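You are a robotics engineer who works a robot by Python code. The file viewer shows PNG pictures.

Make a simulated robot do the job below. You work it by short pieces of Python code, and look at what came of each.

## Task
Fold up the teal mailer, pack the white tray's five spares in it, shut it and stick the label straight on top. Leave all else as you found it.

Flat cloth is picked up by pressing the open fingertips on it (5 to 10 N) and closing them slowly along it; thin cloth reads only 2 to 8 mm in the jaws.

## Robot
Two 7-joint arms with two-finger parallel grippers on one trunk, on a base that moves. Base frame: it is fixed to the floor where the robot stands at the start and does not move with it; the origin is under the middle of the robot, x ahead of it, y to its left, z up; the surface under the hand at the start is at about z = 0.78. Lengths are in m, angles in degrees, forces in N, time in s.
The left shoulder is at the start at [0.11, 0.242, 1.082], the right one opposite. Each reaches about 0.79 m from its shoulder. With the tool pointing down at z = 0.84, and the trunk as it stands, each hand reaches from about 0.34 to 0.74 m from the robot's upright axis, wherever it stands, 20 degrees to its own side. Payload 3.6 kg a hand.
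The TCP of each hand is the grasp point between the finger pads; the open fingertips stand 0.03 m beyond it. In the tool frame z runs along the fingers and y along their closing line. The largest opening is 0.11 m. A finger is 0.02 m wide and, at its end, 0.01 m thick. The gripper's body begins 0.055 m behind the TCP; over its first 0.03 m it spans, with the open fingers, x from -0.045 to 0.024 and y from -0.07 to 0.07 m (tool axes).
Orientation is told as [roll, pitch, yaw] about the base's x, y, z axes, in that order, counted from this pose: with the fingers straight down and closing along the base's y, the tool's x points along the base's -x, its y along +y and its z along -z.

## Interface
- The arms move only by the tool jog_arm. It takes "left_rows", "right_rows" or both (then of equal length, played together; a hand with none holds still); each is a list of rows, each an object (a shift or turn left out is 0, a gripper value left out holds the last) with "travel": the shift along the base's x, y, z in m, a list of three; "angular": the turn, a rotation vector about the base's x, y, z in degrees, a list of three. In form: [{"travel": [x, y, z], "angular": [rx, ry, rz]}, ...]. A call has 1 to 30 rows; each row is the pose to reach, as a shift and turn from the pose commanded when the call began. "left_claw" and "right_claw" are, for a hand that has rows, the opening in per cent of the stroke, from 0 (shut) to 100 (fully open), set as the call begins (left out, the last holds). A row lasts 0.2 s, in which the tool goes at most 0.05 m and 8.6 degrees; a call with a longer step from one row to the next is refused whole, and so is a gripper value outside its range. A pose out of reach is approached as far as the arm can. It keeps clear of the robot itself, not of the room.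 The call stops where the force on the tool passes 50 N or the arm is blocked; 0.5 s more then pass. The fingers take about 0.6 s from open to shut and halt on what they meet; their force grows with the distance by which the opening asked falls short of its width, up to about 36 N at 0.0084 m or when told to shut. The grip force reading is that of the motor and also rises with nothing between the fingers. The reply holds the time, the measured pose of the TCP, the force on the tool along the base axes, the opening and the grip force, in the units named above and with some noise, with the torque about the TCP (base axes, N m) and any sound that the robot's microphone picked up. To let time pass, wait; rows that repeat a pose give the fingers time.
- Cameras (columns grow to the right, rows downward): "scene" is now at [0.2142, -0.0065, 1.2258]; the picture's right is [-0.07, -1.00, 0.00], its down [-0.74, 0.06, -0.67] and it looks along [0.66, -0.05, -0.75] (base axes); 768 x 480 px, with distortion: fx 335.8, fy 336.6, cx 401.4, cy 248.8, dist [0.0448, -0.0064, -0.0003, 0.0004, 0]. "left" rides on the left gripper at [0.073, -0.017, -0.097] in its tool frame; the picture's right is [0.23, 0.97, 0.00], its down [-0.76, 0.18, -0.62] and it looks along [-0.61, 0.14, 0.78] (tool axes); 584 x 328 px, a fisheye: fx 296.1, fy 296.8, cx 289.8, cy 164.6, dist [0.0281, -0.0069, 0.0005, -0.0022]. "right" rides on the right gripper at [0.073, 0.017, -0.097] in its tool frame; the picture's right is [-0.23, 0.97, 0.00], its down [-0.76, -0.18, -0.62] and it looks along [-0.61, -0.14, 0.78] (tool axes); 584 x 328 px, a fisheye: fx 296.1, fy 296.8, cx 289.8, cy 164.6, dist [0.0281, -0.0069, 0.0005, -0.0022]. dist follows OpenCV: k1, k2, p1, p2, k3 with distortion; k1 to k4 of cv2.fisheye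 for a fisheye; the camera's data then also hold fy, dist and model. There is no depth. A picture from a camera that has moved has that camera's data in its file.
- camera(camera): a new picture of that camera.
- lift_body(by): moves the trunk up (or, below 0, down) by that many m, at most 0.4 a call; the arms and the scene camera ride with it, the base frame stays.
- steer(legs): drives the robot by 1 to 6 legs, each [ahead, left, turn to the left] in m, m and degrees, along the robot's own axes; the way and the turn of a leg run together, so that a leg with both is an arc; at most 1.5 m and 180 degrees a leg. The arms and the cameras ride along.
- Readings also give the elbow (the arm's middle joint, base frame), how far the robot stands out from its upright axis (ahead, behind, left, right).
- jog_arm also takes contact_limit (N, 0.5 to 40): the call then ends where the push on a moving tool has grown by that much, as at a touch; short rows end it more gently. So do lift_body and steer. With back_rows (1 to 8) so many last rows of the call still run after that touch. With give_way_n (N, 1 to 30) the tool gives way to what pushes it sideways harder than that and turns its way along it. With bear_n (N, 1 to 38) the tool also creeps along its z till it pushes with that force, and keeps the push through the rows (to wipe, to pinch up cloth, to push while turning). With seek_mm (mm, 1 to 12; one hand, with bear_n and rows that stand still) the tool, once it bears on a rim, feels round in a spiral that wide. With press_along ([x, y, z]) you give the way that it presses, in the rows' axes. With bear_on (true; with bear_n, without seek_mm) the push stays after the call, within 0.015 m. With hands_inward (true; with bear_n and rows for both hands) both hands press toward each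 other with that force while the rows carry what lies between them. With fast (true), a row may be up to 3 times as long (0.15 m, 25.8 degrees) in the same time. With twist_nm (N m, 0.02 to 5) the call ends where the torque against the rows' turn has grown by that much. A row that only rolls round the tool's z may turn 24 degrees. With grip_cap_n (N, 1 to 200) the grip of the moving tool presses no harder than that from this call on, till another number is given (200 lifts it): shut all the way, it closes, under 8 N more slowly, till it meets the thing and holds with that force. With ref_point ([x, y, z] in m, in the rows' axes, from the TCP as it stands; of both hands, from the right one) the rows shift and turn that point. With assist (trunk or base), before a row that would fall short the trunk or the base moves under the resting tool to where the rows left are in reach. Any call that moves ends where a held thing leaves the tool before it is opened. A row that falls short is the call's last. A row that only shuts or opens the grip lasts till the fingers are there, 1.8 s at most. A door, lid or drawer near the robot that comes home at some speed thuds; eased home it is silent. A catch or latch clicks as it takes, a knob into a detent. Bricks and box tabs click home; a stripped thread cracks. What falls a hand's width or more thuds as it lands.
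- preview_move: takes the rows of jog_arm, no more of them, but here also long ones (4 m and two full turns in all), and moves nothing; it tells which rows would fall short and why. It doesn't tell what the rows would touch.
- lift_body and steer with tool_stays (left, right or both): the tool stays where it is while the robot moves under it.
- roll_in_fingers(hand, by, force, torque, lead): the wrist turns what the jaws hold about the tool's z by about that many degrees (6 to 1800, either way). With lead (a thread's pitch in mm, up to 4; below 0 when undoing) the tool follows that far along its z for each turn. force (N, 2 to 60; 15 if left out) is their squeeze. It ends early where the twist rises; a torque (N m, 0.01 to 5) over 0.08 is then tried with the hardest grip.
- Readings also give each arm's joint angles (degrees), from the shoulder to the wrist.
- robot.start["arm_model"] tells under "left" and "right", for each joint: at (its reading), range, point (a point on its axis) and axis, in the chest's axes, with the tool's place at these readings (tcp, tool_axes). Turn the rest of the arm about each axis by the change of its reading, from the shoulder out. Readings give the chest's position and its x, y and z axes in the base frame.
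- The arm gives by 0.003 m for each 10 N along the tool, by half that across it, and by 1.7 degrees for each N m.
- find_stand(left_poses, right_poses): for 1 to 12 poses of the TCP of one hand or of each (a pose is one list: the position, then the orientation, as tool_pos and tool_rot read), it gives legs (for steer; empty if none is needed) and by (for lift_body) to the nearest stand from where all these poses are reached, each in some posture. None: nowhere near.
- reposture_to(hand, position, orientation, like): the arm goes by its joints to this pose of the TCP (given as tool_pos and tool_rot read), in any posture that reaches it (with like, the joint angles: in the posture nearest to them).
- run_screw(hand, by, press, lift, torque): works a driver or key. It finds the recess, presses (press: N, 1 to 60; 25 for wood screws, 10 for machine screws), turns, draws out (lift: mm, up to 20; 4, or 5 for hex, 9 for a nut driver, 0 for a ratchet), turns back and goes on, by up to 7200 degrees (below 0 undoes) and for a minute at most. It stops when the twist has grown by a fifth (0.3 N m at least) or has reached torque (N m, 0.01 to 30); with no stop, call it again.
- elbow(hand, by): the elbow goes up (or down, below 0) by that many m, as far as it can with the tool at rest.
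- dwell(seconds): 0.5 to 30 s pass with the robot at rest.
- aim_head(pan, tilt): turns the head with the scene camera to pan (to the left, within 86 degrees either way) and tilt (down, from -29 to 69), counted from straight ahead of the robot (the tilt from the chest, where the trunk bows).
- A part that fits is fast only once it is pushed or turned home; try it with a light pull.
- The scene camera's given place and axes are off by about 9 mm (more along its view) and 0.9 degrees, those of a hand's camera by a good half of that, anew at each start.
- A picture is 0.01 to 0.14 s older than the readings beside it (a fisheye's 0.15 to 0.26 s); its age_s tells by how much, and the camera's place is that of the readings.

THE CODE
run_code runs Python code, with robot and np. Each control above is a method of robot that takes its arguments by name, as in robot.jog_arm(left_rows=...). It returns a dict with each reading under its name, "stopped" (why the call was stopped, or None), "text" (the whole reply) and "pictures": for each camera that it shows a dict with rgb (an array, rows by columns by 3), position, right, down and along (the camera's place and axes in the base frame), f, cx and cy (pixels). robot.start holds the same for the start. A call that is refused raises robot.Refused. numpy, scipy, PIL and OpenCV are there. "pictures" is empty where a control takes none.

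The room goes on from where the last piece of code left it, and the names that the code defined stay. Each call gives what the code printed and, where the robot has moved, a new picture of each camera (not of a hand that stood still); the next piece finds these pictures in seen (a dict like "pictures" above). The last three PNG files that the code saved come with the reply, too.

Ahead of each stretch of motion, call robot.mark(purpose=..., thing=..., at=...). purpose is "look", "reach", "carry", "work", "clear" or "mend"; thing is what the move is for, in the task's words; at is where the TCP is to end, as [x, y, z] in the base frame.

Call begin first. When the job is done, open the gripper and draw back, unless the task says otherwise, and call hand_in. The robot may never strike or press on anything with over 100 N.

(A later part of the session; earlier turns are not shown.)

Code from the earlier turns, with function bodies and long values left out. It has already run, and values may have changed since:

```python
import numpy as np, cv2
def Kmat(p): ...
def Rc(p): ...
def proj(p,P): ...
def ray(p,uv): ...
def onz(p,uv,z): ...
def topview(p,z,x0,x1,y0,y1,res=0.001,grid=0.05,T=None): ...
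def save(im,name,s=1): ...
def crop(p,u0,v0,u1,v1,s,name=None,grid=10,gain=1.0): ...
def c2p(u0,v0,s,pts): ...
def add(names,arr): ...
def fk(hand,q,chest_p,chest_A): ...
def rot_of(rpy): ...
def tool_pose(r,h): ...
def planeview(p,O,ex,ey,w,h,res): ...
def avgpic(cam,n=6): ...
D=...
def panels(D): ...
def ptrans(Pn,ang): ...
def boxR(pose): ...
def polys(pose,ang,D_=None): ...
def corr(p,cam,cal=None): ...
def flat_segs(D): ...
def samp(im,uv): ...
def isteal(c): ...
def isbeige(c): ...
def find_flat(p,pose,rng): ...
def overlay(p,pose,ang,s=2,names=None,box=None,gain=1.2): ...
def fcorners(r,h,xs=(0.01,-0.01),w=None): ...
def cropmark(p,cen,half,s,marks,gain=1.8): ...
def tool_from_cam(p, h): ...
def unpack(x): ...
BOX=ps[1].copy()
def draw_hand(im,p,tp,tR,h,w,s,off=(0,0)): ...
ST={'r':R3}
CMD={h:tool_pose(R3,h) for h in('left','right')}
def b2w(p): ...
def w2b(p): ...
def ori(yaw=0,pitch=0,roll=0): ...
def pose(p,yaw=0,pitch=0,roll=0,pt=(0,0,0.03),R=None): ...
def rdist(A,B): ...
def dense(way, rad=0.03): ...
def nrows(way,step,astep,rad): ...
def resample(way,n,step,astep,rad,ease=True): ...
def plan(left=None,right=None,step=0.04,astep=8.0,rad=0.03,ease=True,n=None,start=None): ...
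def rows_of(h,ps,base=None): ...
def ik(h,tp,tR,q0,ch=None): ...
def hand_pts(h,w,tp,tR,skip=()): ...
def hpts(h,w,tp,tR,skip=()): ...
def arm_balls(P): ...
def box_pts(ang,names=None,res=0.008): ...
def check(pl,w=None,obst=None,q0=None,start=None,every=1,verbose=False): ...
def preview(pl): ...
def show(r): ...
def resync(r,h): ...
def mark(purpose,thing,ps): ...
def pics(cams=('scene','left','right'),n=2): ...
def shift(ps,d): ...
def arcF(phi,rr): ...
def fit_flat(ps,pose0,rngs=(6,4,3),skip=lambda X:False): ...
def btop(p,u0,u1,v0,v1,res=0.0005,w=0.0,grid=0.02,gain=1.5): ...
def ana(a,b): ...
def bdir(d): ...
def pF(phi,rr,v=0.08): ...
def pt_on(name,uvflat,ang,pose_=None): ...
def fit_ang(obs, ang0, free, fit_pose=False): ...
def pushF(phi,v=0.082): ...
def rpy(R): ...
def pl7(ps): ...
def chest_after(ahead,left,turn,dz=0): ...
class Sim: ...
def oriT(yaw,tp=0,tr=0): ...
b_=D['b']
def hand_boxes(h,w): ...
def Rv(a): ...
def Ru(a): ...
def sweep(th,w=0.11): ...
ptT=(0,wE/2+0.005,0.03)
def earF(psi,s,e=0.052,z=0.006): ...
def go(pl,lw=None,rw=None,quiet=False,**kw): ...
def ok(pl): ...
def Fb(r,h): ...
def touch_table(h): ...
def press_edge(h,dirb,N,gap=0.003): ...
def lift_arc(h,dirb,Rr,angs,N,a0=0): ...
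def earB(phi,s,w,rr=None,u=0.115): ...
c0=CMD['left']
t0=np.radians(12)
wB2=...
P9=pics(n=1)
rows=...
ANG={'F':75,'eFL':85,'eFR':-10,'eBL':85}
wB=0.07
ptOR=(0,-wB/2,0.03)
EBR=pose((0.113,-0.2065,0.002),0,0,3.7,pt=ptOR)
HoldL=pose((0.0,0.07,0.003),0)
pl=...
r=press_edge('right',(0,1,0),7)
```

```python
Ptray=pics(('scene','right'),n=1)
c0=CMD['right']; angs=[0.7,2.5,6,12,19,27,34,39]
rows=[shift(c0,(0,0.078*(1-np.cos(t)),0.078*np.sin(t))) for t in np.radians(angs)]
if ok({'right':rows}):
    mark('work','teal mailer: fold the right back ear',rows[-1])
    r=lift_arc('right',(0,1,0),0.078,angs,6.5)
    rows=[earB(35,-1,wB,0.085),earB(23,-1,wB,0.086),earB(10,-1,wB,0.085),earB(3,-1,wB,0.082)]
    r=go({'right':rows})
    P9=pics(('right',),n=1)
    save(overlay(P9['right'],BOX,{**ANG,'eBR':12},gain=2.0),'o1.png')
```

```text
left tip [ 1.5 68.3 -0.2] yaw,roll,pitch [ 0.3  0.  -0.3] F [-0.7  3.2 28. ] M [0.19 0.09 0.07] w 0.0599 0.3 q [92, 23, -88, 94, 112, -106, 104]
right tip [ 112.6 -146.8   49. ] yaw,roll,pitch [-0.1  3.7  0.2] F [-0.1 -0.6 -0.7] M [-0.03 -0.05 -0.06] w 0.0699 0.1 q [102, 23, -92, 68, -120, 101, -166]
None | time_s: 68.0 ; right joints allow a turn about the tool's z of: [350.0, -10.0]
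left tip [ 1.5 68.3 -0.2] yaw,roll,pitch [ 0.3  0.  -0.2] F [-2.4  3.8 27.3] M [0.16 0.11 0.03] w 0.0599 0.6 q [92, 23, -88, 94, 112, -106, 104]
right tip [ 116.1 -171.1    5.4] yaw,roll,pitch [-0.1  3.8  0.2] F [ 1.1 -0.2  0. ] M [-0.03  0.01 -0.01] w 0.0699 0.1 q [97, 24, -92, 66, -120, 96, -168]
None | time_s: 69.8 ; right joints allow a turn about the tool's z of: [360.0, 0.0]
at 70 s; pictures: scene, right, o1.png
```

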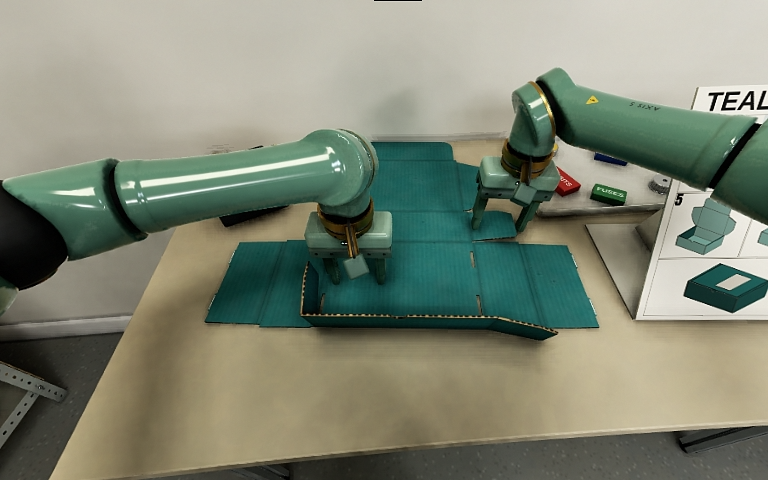

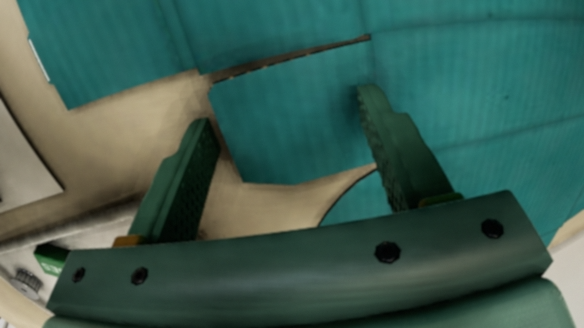

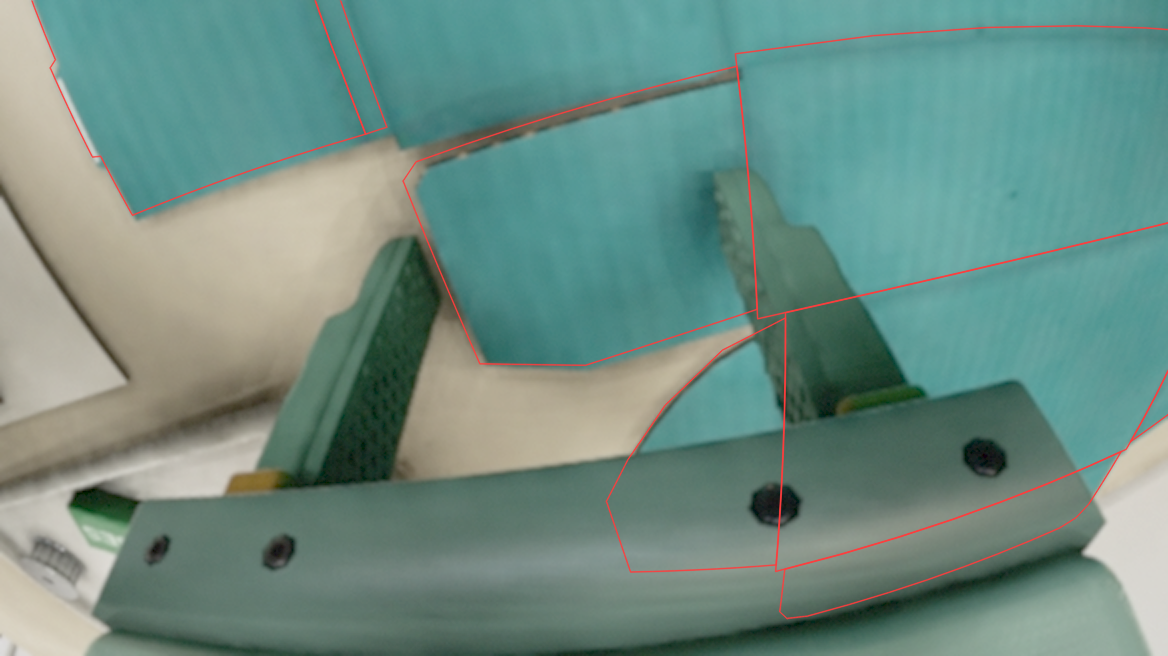

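```python
c0=CMD['right']; t0=np.radians(9.5)
rows=[shift(c0,(0,0.004,0)),shift(c0,(0,0.0075,0)),shift(c0,(0,0.0075,0))]+[shift(c0,(0,0.0075+0.078*(np.cos(t0)-np.cos(t)),0.078*(np.sin(t)-np.sin(t0))-dz)) for t,dz in zip(np.radians([11.5,17,26,37,48]),[0,0,0,.001,.004])]
wB2=0.03
YR=-3; rowsA=[earB(a,-1,wB) for a in (62,76,88)]; YR=-6; rowsB=[earB(a,-1,wB2) for a in (112,128,143,156,165,170)]
check({'right':rowsB},{'right':wB2})
if ok({'right':rows+rowsA+rowsB}):
    mark('work','teal mailer: fold the right back ear',rowsB[-1])
    r=go({'right':rows},bear_n=4,press_along=bdir((0,1,0)))
    r=go({'right':rowsA},quiet=True)
    r=go({'right':rowsB},rw=wB2)
P9=pics(n=1)
save(overlay(P9['right'],BOX,{**ANG,'eBR':170},gain=2.0),'o1.png')
```

```text
6 rows {'l_ik': (-0.0, 5), 'r_ik': (-0.0, 5), 'board': (0.097, 0), 'r_low': (0.097, 5), 'hands': (0.025, 5)} {'right': [98, 6, -91, 52, -121, 98, -157]}
left tip [ 1.5 68.3 -0.2] yaw,roll,pitch [ 0.3  0.  -0.2] F [-1.4  2.9 27.7] M [0.15 0.1  0.06] w 0.0599 0.2 q [92, 23, -88, 94, 112, -106, 104]
right tip [ 117.2 -146.6   46.4] yaw,roll,pitch [-0.1  3.7  0.1] F [-0.8 -0.1 -0.4] M [-0.04  0.01  0.04] w 0.07 0.0 q [102, 22, -93, 66, -119, 100, -167]
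None | time_s: 71.8 ; right joints allow a turn about the tool's z of: [350.0, 0.0]
left tip [ 1.5 68.3 -0.2] yaw,roll,pitch [ 0.3  0.  -0.2] F [-0.9  3.7 27.8] M [0.17 0.14 0.05] w 0.0599 0.1 q [92, 23, -88, 94, 112, -106, 104]
right tip [118.1 -44.5  13.9] yaw,roll,pitch [-5.7  3.6  0.1] F [-0.1  0.   0.1] M [-0.04  0.05  0.01] w 0.03 0.1 q [98, 5, -93, 52, -119, 97, -157]
None | time_s: 74.2 ; right joints allow a turn about the tool's z of: [340.0, -10.0]
at 74 s; pictures: scene, right, o1.png
```

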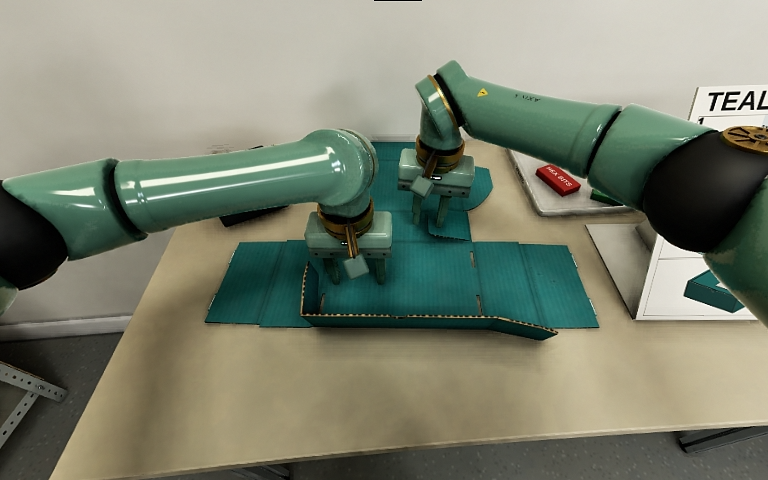

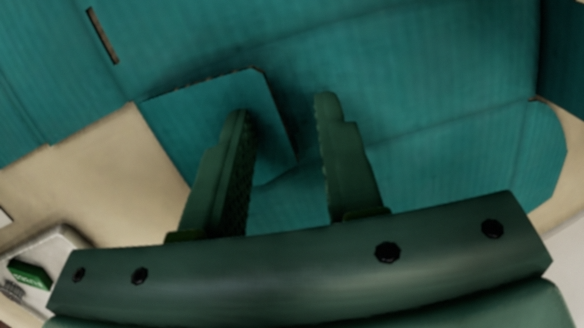

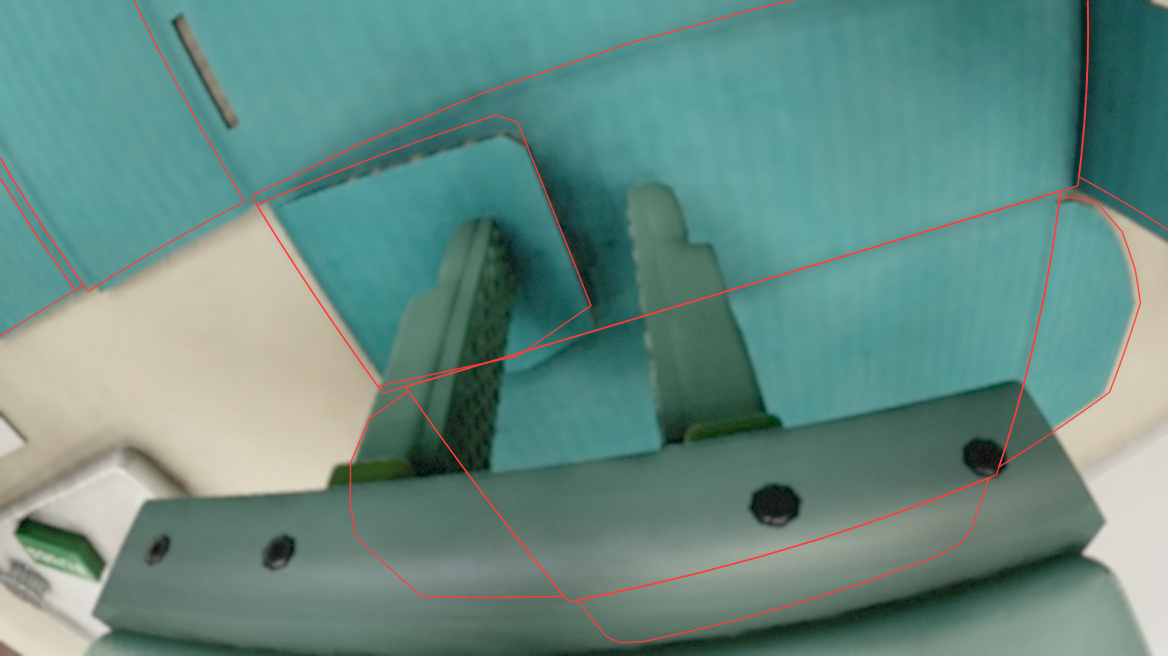

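```python
rows=[earB(a,-1,wB2) for a in (158,138,116,96)]+[shift(earB(86,-1,wB2),(-0.004,-0.002,0.018)),shift(earB(86,-1,wB2),(-0.02,-0.003,0.034))]
mark('clear','teal mailer: right back ear',rows[-1])
r=go({'right':rows},quiet=True)
ANG={'F':75,'eFL':85,'eFR':-11,'eBL':85,'eBR':85}
way=[pose((-0.05,-0.17,0.10),-65,pt=ptT),pose((-0.128,-0.175,0.095),-90,4,pt=ptT)]
pl1=plan(right=way,step=0.04,rad=0.05,ease=False)
rows=pl1['right']+[pose((-0.131,-0.175,0.075),-90,4,pt=ptT),pose((-0.130,-0.176,0.048),-90,2,pt=ptT),pose((-0.121,-0.174,0.022),-90,pt=ptT),earF(-20,-1,z=0.009)]
rows2=[earF(a,-1) for a in (-5,12,30,50,70,90,108,126,140,148)]
q=check({'right':rows},{'right':0.08},obst=box_pts(ANG,['F','eFR','eBR']))
check({'right':rows2},{'right':0.08},q0=q)
if ok({'right':rows+rows2}):
    mark('work','teal mailer: fold the right front ear',rows2[-1])
    r=go({'right':rows+rows2},rw=0.08)
P9=pics(n=1)
save(overlay(P9['right'],BOX,{**ANG,'eFR':148},gain=2.0),'o1.png')
```

```text
15 rows {'l_ik': (-0.0, 14), 'r_ik': (-0.0, 14), 'board': (0.096, 0), 'r_obst': (0.026, 14), 'r_fing': (0.001, 13), 'r_low': (0.097, 14), 'hands': (0.091, 1)} {'right': [84, 47, -85, 136, -145, 114, -39]}
10 rows {'l_ik': (-0.0, 9), 'r_ik': (-0.0, 9), 'board': (0.107, 7), 'r_low': (0.094, 9), 'hands': (0.013, 9)} {'right': [87, 28, -85, 116, -143, 114, -41]}
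left tip [ 1.5 68.3 -0.2] yaw,roll,pitch [ 0.3  0.  -0.2] F [-2.   2.1 27.4] M [0.17 0.08 0.01] w 0.0599 0.0 q [92, 23, -88, 94, 112, -106, 104]
right tip [-89.2 -82.5   5.7] yaw,roll,pitch [-90.3  -0.2   0.1] F [ 0.6 -0.2  1.1] M [-0.02 -0.01 -0.04] w 0.0795 0.3 q [87, 28, -85, 115, -143, 115, -41]
None | time_s: 81.1 ; right joints allow a turn about the tool's z of: [230.0, -150.0]
at 81 s; pictures: scene, right, o1.png
```

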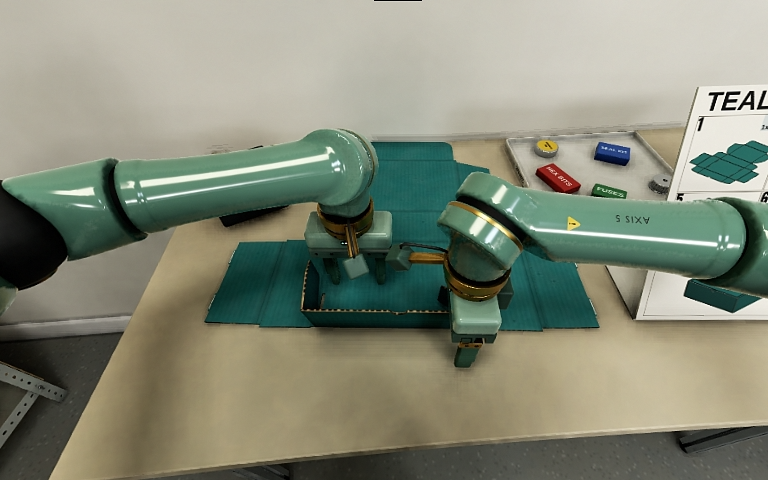

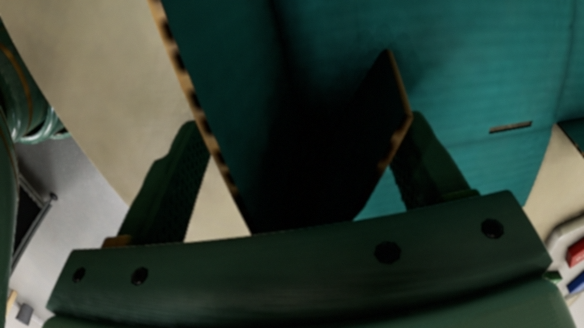

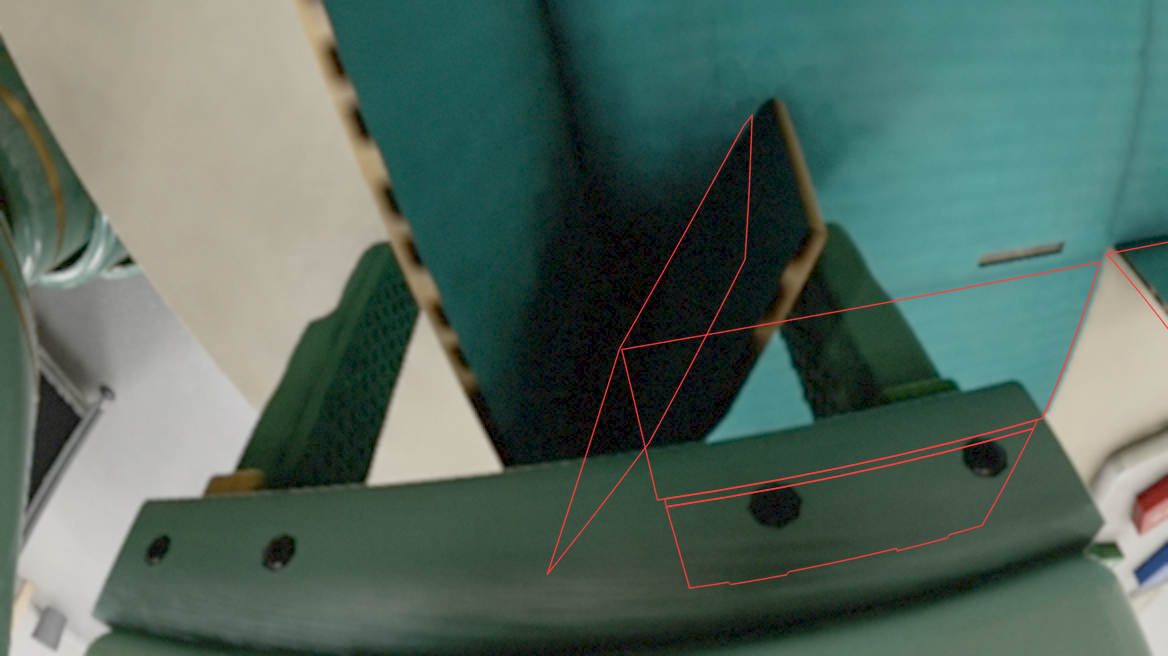

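```python
Ptray2=P9
pinch=pose((-0.078,-0.086,0.006),-90)
check({'right':[pinch]},{'right':0.015})
mark('work','teal mailer: press the right front ear flat',pinch)
r=go({'right':[pose((-0.083,-0.085,0.006),-90),pinch,pinch]},rw=0.015,quiet=True)
out=[pose((-0.078,-0.089,0.010),-90),earF(120,-1,z=0.025),earF(98,-1,z=0.05),earF(76,-1,z=0.08),pose((-0.02,-0.165,0.112),-90,pt=ptT)]
mark('clear','teal mailer: right front ear',out[-1])
r=go({'right':out},rw=0.08)
ANG={'F':75,'eFL':85,'eFR':85,'eBL':85,'eBR':85}
P10=pics(n=2)
Bn=fit_flat({'scene':P10['scene']},BOX,(4,3),skip=lambda X:(X[0]<-0.08) or (0.083<X[0]<0.16 and abs(X[1])>0.12))
save(overlay(P10['scene'],Bn,ANG,s=4,box=(180,130,620,350)),'o2.png')
save(overlay(P10['right'],Bn,ANG,gain=2.0),'o1.png')
```

```text
1 rows {'l_ik': (-0.0, 0), 'r_ik': (-0.0, 0), 'board': (0.106, 0), 'r_low': (0.094, 0), 'hands': (0.016, 0)} {'right': [87, 28, -85, 114, -143, 114, -43]}
left tip [ 1.4 68.2 -0.2] yaw,roll,pitch [ 0.3  0.  -0.2] F [-2.1  2.6 27.9] M [0.15 0.1  0.09] w 0.0599 0.4 q [92, 23, -88, 94, 112, -106, 104]
right tip [ -65.4 -165.3  111. ] yaw,roll,pitch [-89.7   0.3   0.3] F [ 0.   0.5 -1.2] M [-0.01  0.08  0.  ] w 0.0797 0.0 q [100, 42, -78, 119, -131, 122, -56]
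None | time_s: 83.5 ; right joints allow a turn about the tool's z of: [250.0, -130.0]
[ 0.5111 -0.0702  0.7827 16.2893] d [0.8 0.6 0. ] -0.17 [74] 0.03
at 83 s; pictures: scene, right, o2.png, o1.png
```

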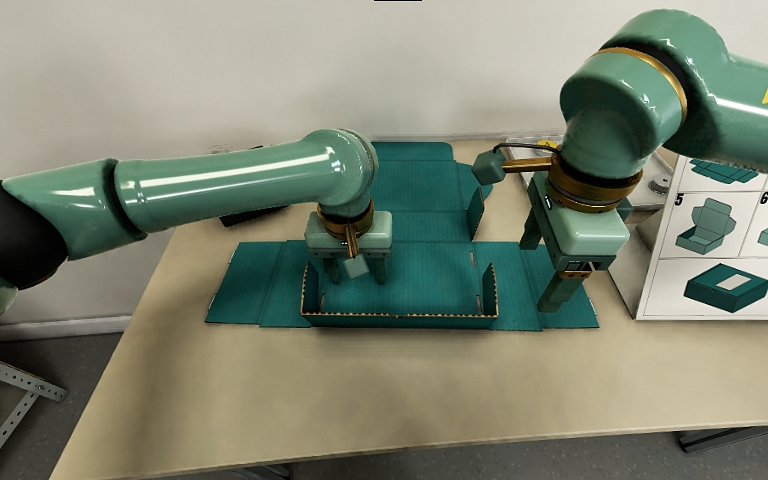

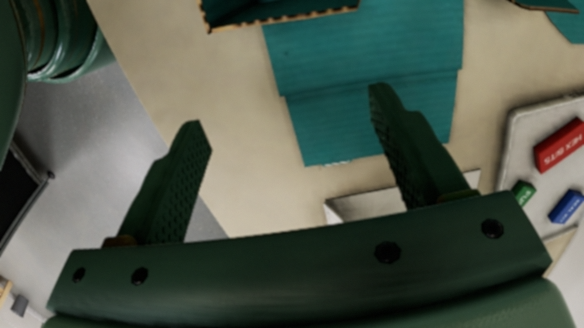

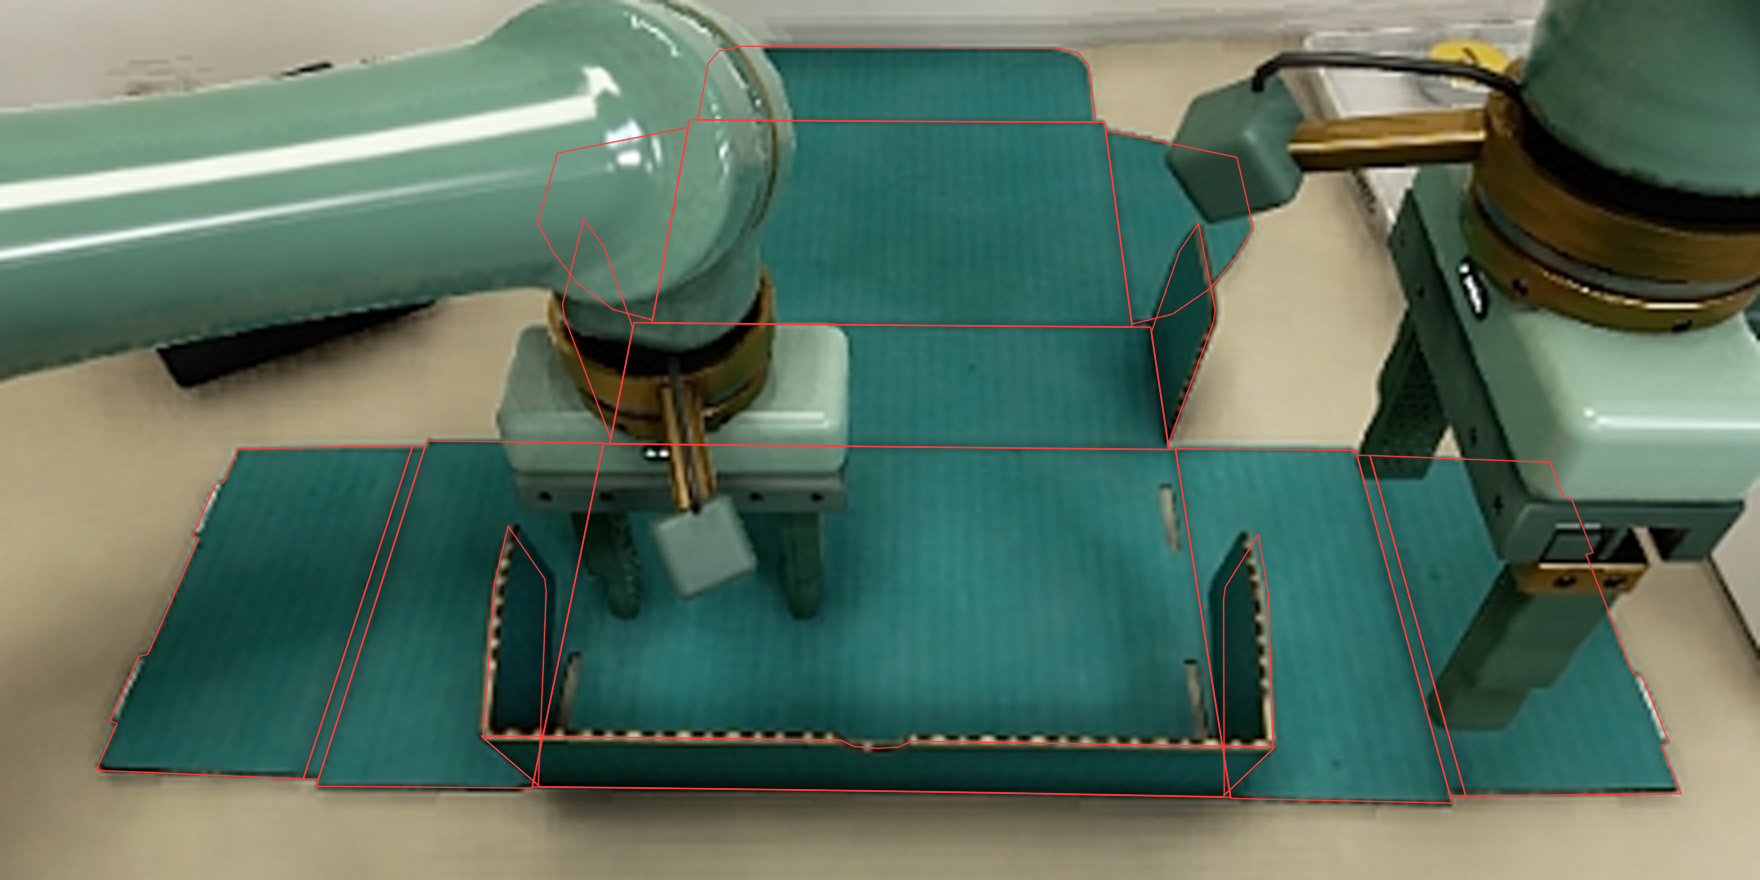

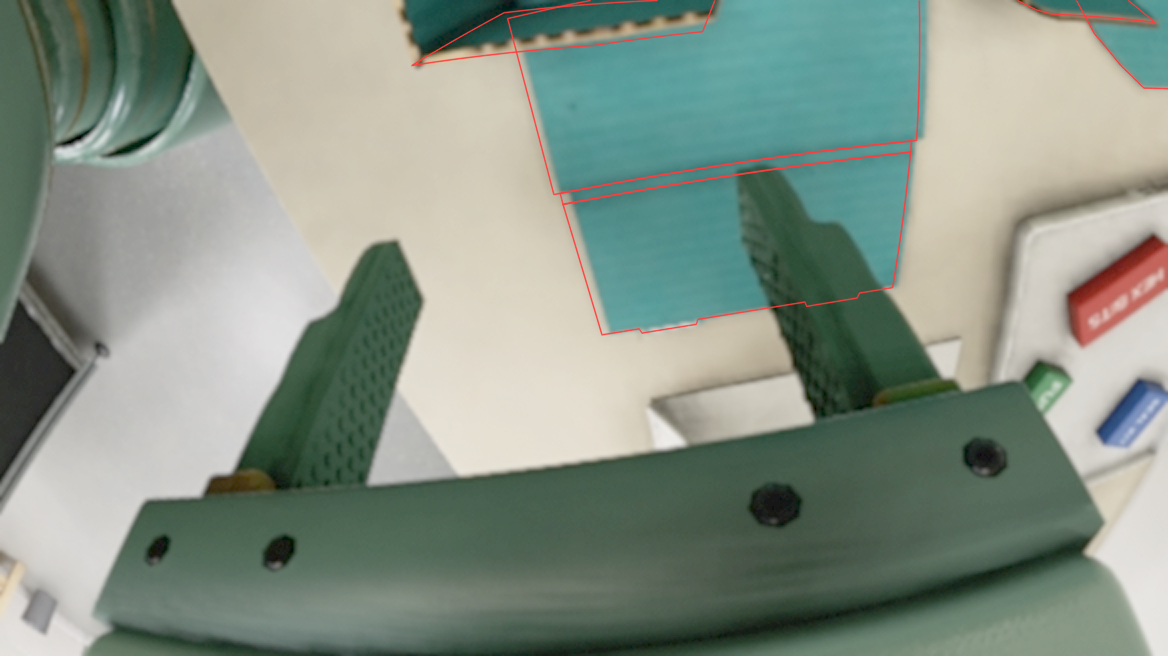

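```python
BOX[:]=Bn
wR=0.095; ptFR=(0,wR/2,0.03)
def backP(th,e=None,ds=0.0):
    t=np.radians(th); e=np.interp(th,[0,90],[0.036,0.049]) if e is None else e
    s=0.0738-0.048*e+ds
    pit=np.interp(th,[0,35,65,90],[0,3,8,8])
    return pose((b_+s*np.cos(t)-e*np.sin(t),-0.1255,s*np.sin(t)+e*np.cos(t)-0.0012),-90,pit,pt=ptFR)
app=plan(right=[pose((0.12,-0.135,0.105),-90,pt=ptFR),pose((0.164,-0.1255,0.085),-90,pt=ptFR),pose((0.162,-0.1255,0.036),-90,pt=ptFR)],step=0.035,rad=0.02)
q=check(app,{'right':wR},obst=box_pts(ANG,['F','eFR','eBR']))
rows=[backP(a) for a in (0,4,11,20,30,40,50,60,69,77,83,87,89.5)]
for a in (20,50,69,83,90):
    print(a,end=' '); q=check({'right':[backP(a)],'left':[CMD['left']]},{'right':wR},obst=box_pts({**ANG,'B':a},['F','eFR','eFL','eBL','B','lid','T','wL','wR']),q0=q)
print(ok({'right':app['right']+rows}))
for ps in app['right']: print((w2b(ps[0]+ps[1]@np.array(ptFR))*1000).round(),end='')
```

```text
9 rows {'l_ik': (-0.0, 8), 'r_ik': (-0.0, 8), 'board': (0.076, 8), 'r_obst': (0.044, 8), 'r_fing': (0.012, 8), 'r_low': (0.124, 8), 'hands': (0.063, 2)} {'right': [97, 17, -85, 63, -133, 109, -79]}
20 1 rows {'l_ik': (-0.0, 0), 'l_obst': (0.005, 0), 'l_fing': (0.017, 0), 'l_low': (0.077, 0), 'r_ik': (-0.0, 0), 'board': (0.082, 0), 'r_obst': (0.091, 0), 'r_fing': (0.034, 0), 'r_low': (0.147, 0), 'hands': (0.079, 0)} {'right': [99, 20, -85, 71, -132, 114, -76], 'left': [91, 23, -88, 93, 110, -105, 103]}
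50 1 rows {'l_ik': (-0.0, 0), 'l_obst': (0.005, 0), 'l_fing': (0.017, 0), 'l_low': (0.077, 0), 'r_ik': (-0.0, 0), 'board': (0.092, 0), 'r_obst': (0.081, 0), 'r_fing': (0.021, 0), 'r_low': (0.168, 0), 'hands': (0.057, 0)} {'right': [101, 24, -84, 80, -130, 120, -74], 'left': [91, 23, -88, 93, 110, -105, 103]}
69 1 rows {'l_ik': (-0.0, 0), 'l_obst': (0.005, 0), 'l_fing': (0.017, 0), 'l_low': (0.077, 0), 'r_ik': (-0.0, 0), 'board': (0.097, 0), 'r_obst': (0.053, 0), 'r_fing': (0.019, 0), 'r_low': (0.167, 0), 'hands': (0.045, 0)} {'right': [101, 26, -84, 87, -129, 122, -71], 'left': [91, 23, -88, 93, 110, -105, 103]}
83 1 rows {'l_ik': (-0.0, 0), 'l_obst': (0.004, 0), 'l_fing': (0.016, 0), 'l_low': (0.077, 0), 'r_ik': (-0.0, 0), 'board': (0.1, 0), 'r_obst': (0.034, 0), 'r_fing': (0.011, 0), 'r_low': (0.161, 0), 'hands': (0.036, 0)} {'right': [99, 28, -83, 93, -129, 122, -66], 'left': [91, 23, -88, 93, 110, -105, 103]}
90 1 rows {'l_ik': (-0.0, 0), 'l_obst': (0.005, 0), 'l_fing': (0.016, 0), 'l_low': (0.077, 0), 'r_ik': (-0.0, 0), 'board': (0.101, 0), 'r_obst': (0.012, 0), 'r_fing': (0.01, 0), 'r_low': (0.155, 0), 'hands': (0.034, 0)} {'right': [98, 29, -82, 96, -130, 121, -64], 'left': [91, 23, -88, 93, 110, -105, 103]}
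True
[  -3. -162.  111.][  27. -156.  110.][  56. -149.  108.][  86. -143.  107.][ 116. -136.  104.][ 144. -130.   94.][ 163. -126.   73.][ 162. -126.   48.][ 162. -126.   36.]
at 83 s; pictures: scene
```

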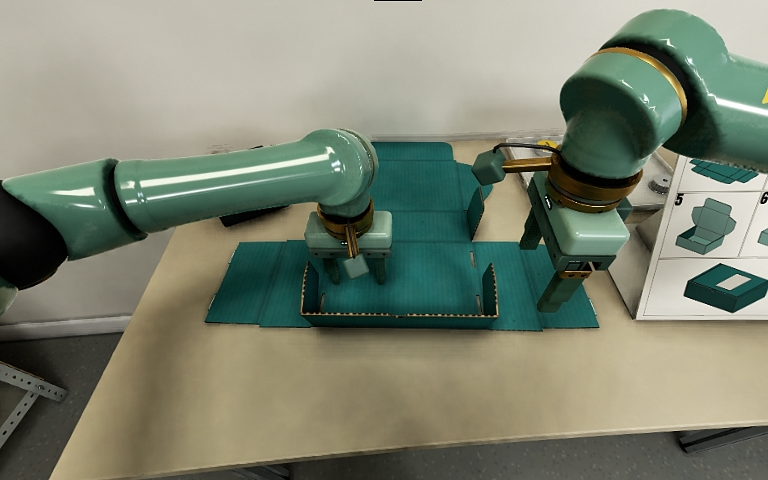

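```python
mark('reach','teal mailer: right back ear',app['right'][-1])
r=go(app,rw=wR)
mark('work','teal mailer: raise the back wall',rows[-1])
r=go({'right':rows[:7]})
P11=pics(n=1)
save(overlay(P11['scene'],BOX,{**ANG,'B':50},s=3,box=(180,30,620,350)),'o2.png')
save(overlay(P11['right'],BOX,{**ANG,'B':50},gain=2.0),'o1.png')
```

```text
left tip [ 0.4 67.6 -0.2] yaw,roll,pitch [ 0.5  0.  -0.2] F [-0.7  3.  26.3] M [0.21 0.13 0.08] w 0.0599 0.5 q [92, 23, -88, 94, 112, -106, 104]
right tip [ 114.2 -126.4   35.1] yaw,roll,pitch [-89.5   0.2   0.3] F [ 0.   0.1 -0.9] M [ 0.01 -0.02 -0.02] w 0.0948 0.0 q [96, 17, -85, 63, -132, 108, -79]
None | time_s: 85.6 ; right joints allow a turn about the tool's z of: [260.0, -100.0]
left tip [ 0.5 65.9 -0.6] yaw,roll,pitch [-0.2 -0.  -0.1] F [-3.8  0.9 26.4] M [ 0.19  0.13 -0.29] w 0.0597 0.1 q [92, 23, -88, 94, 112, -106, 104]
right tip [  52.  -127.5   88.6] yaw,roll,pitch [-89.4   0.2   4.2] F [5.5 0.3 4.9] M [ 0.   -0.34  0.03] w 0.0956 2.7 q [101, 24, -83, 81, -131, 120, -74]
None | time_s: 87.3 ; right joints allow a turn about the tool's z of: [260.0, -100.0]
at 87 s; pictures: scene, right, o2.png, o1.png
```

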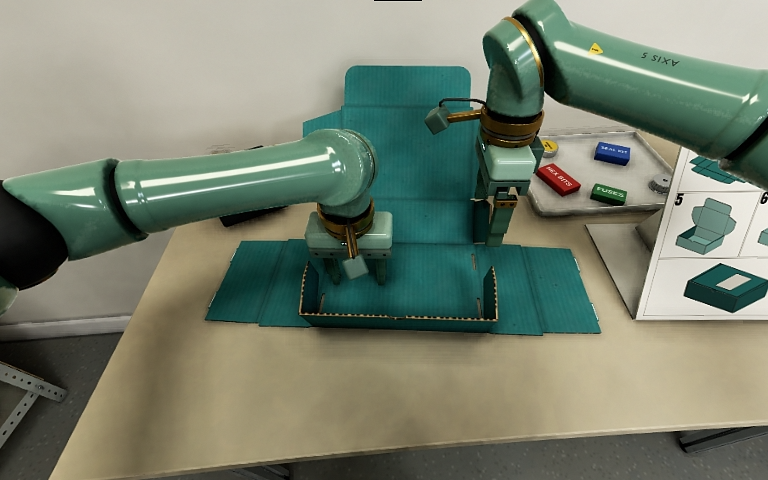

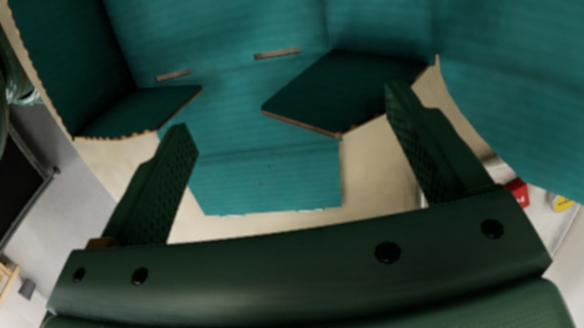

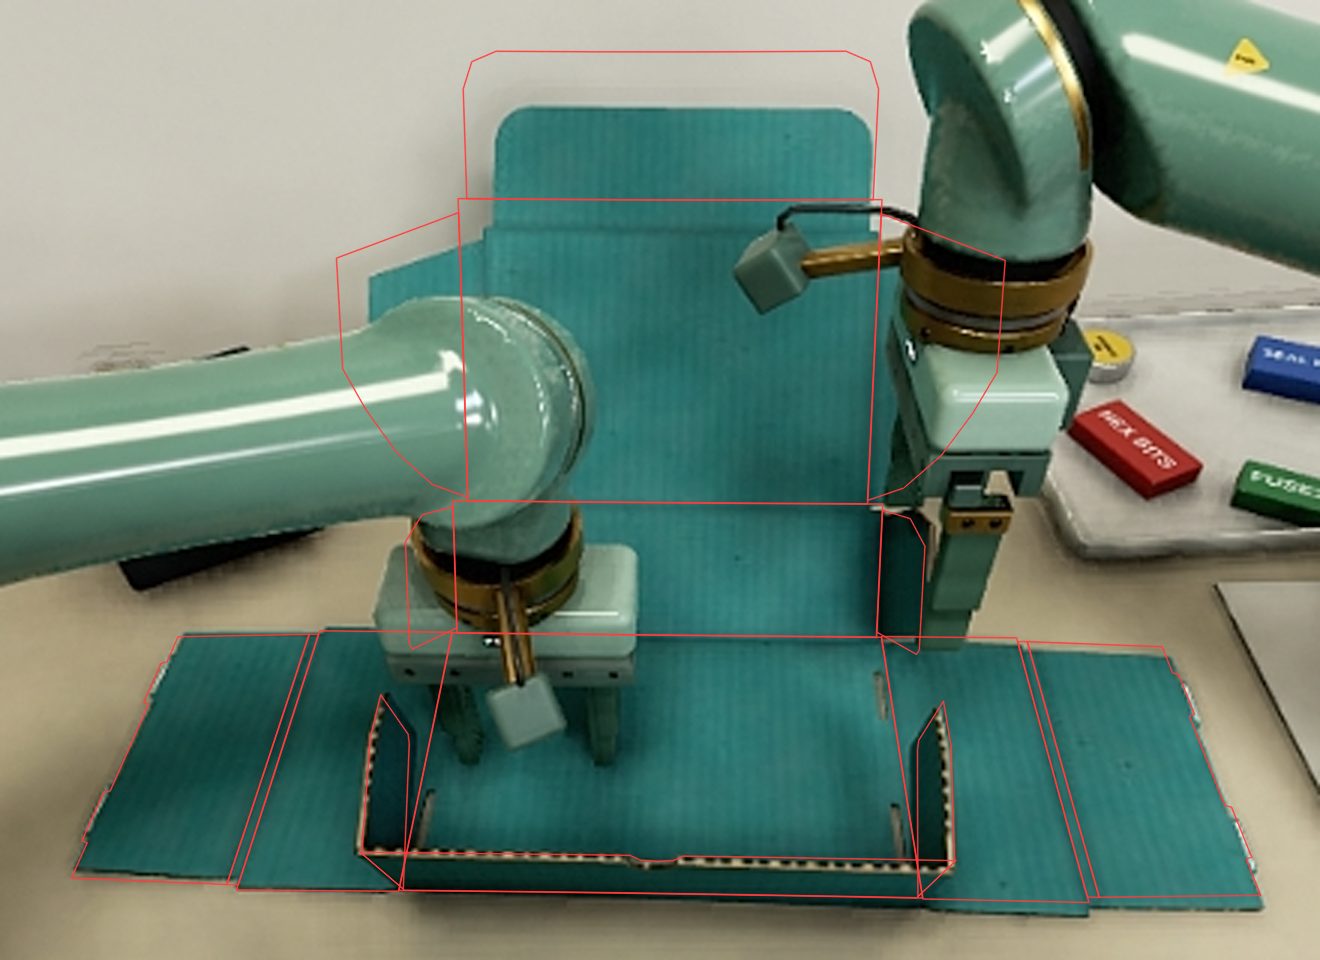

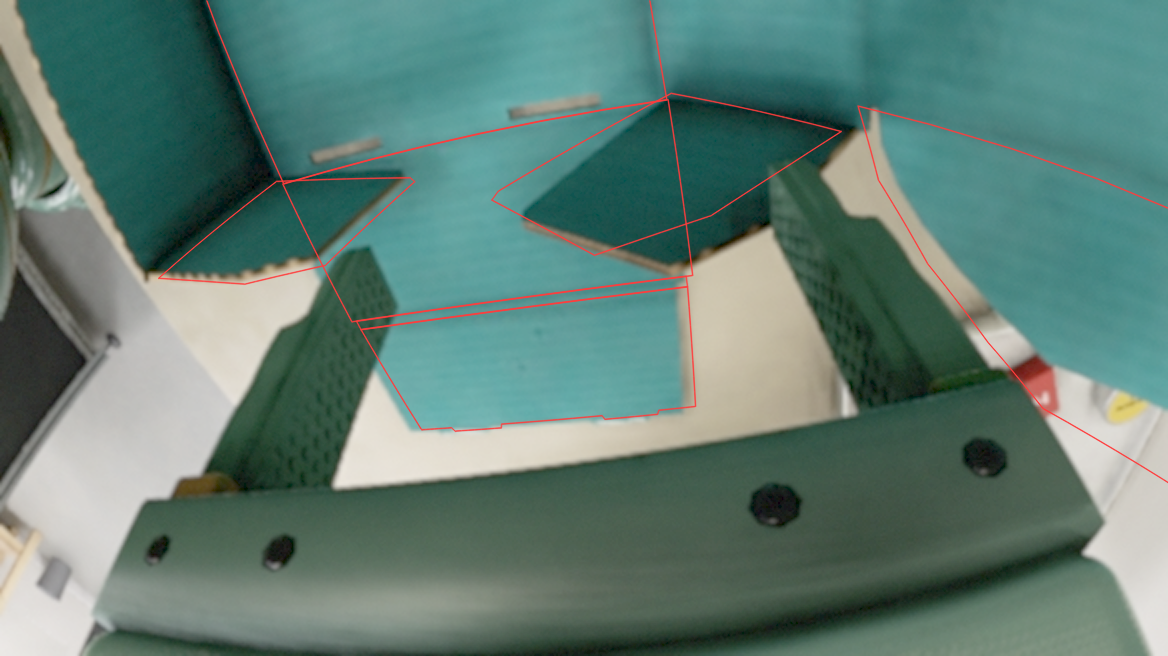

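```python
Bn=fit_flat({'scene':P11['scene']},BOX,(4,4,3),skip=lambda X:(abs(X[0])>0.081))
a_=D['af']; hf=D['hf']; e_=D['e']
old=BOX.copy(); BOX[:]=Bn
obs=[(P11['right'],'eBR',(b_+0.005,-a_-e_),(524/2,215/2)),(P11['right'],'eBR',(b_+hf-0.017,-a_-e_),(680/2,268/2)),(P11['right'],'eBR',(b_+hf-0.002,-a_),(855/2,128/2)),
(P11['scene'],'B',(b_+D['hb'],-a_),c2p(180,30,3,[(890,509)])[0])]
x=fit_ang(obs,{**ANG,'B':45},['B','eBR'])
tp,tR=tool_pose(r,'right'); print('pad tip',(w2b(tp+tR@np.array(ptFR))*1000).round(1))
A2={**ANG,'B':x[0],'eBR':x[1]}
for e in (0.03,0.04,0.052): print(e,(w2b(pt_on('eBR',(b_+0.0738-0.048*e,-a_-e),A2))*1000).round(1))
save(overlay(P11['right'],BOX,A2,s=5,box=(240,30,480,170),gain=2.5),'o1.png')
crop(P11['scene'],440,150,560,260,9,'o2.png',gain=1.8)
None
```

```text
[ 0.509  -0.0719  0.7827 15.1531] d [-2.4 -1.   0. ] -1.14 [29] 0.37
{'B': np.float64(35.4), 'eBR': np.float64(84.0)} [] [-2.7  3.5  0.5 -2.2 -2.  -2.  -2.1  1.4]
pad tip [ 104.3 -123.9   85.1]
0.03 [ 124.2 -126.3   66.2]
0.04 [ 118.  -127.3   74. ]
0.052 [ 110.6 -128.6   83.4]
at 87 s; pictures: o1.png, o2.png
```

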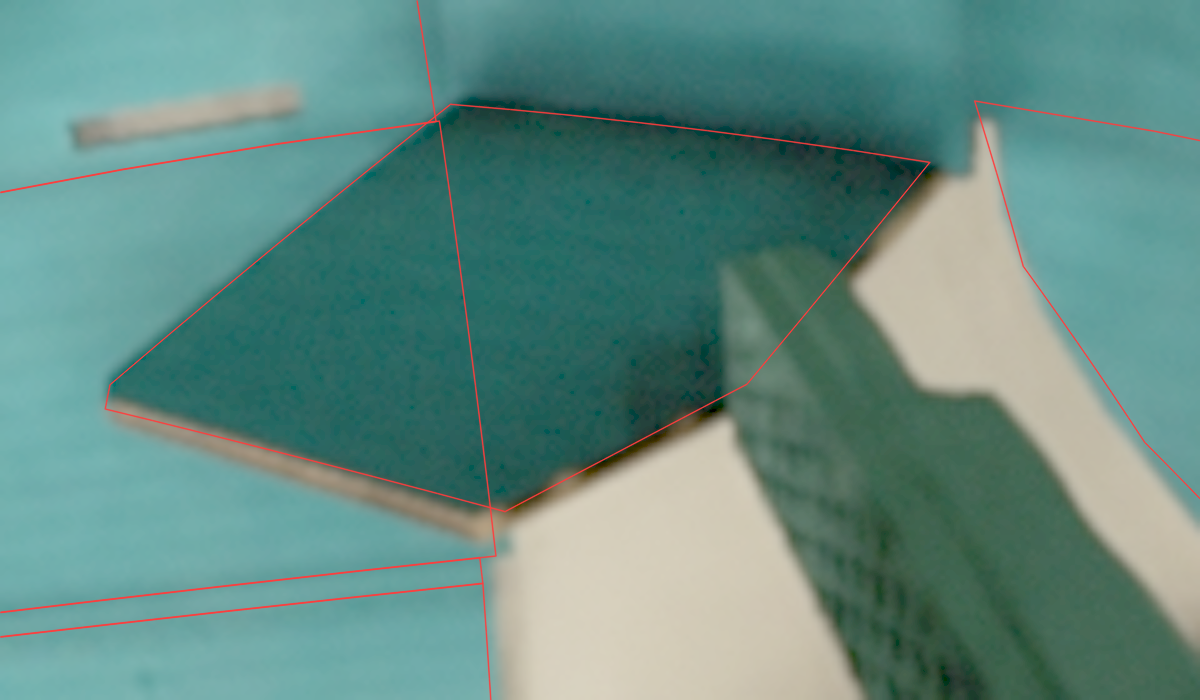

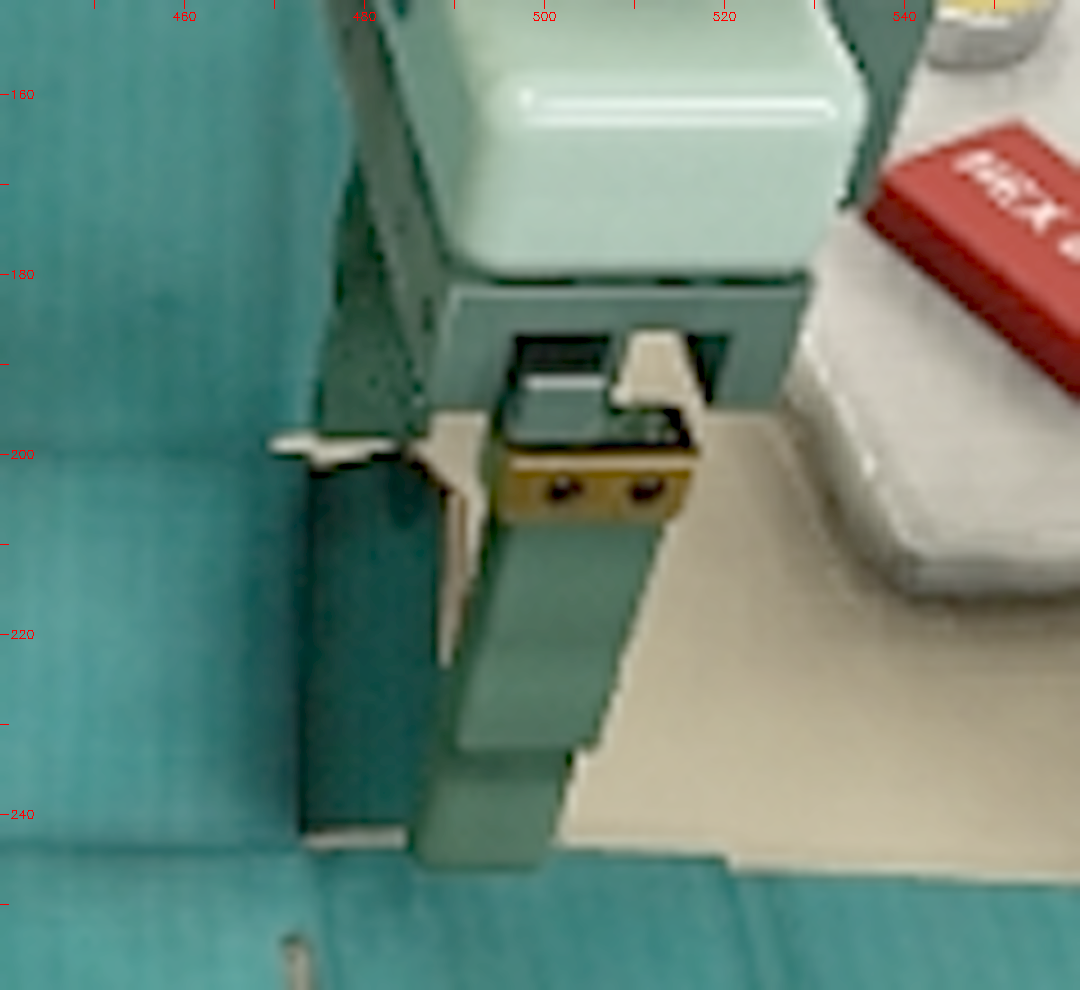

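```python
def corner(th): t=np.radians(th+36.4); return np.array([0.0877*np.cos(t),0,0.0877*np.sin(t)])
c0=CMD['right']; p0=c0[0]+c0[1]@np.array(ptFR)
def backC(th,dz):
    R_=ori(-90,np.interp(th,[36,70,90],[4.3,7,7]))
    p=p0+boxR(BOX)@(corner(th)-corner(36)+np.array([0,np.interp(th,[36,90],[0,0.001]),dz]))
    return (p-R_@np.array(ptFR),R_)
rows=[backC(36,-0.002),backC(40,-0.0028),backC(47,-0.003),backC(56,-0.003),backC(65,-0.003),backC(73,-0.0025),backC(80,-0.002),backC(85,-0.0015),backC(88,-0.001)]
print([(w2b(ps[0]+ps[1]@np.array(ptFR))*1000).round().tolist() for ps in rows])
mark('work','teal mailer: raise the back wall',rows[-1])
r=go({'right':rows})
P12=pics(n=1)
Bn=fit_flat({'scene':P12['scene']},BOX,(4,4,3),skip=lambda X:(abs(X[0])>0.081))
save(overlay(P12['scene'],Bn,{**ANG,'B':88},s=3,box=(180,0,620,350)),'o2.png')
save(overlay(P12['right'],Bn,{**ANG,'B':88},gain=2.0),'o1.png')
save(overlay(P12['left'],Bn,{**ANG,'B':88},gain=2.0),'o3.png')
```

```text
[[100.0, -123.0, 80.0], [94.0, -122.0, 80.0], [84.0, -122.0, 82.0], [70.0, -122.0, 83.0], [56.0, -122.0, 81.0], [45.0, -122.0, 78.0], [35.0, -122.0, 74.0], [28.0, -122.0, 71.0], [24.0, -122.0, 69.0]]
left tip [ 1.7 67.  -0.6] yaw,roll,pitch [ 0.9  0.  -0.2] F [-2.7 -0.1 26.8] M [ 0.2   0.11 -0.3 ] w 0.0597 0.1 q [92, 23, -88, 94, 112, -106, 104]
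right tip [ -22.8 -121.9   75. ] yaw,roll,pitch [-89.9   0.2   6.8] F [0.7 0.  2.8] M [-0.   -0.25  0.01] w 0.0951 1.0 q [97, 30, -82, 101, -130, 121, -60]
None | time_s: 89.5 ; right joints allow a turn about the tool's z of: [250.0, -120.0]
[ 0.509  -0.072   0.7827 15.1282] d [-0.1 -0.1  0. ] -0.02 [25] 0.02
at 90 s; pictures: scene, right, o2.png, o1.png, o3.png
```

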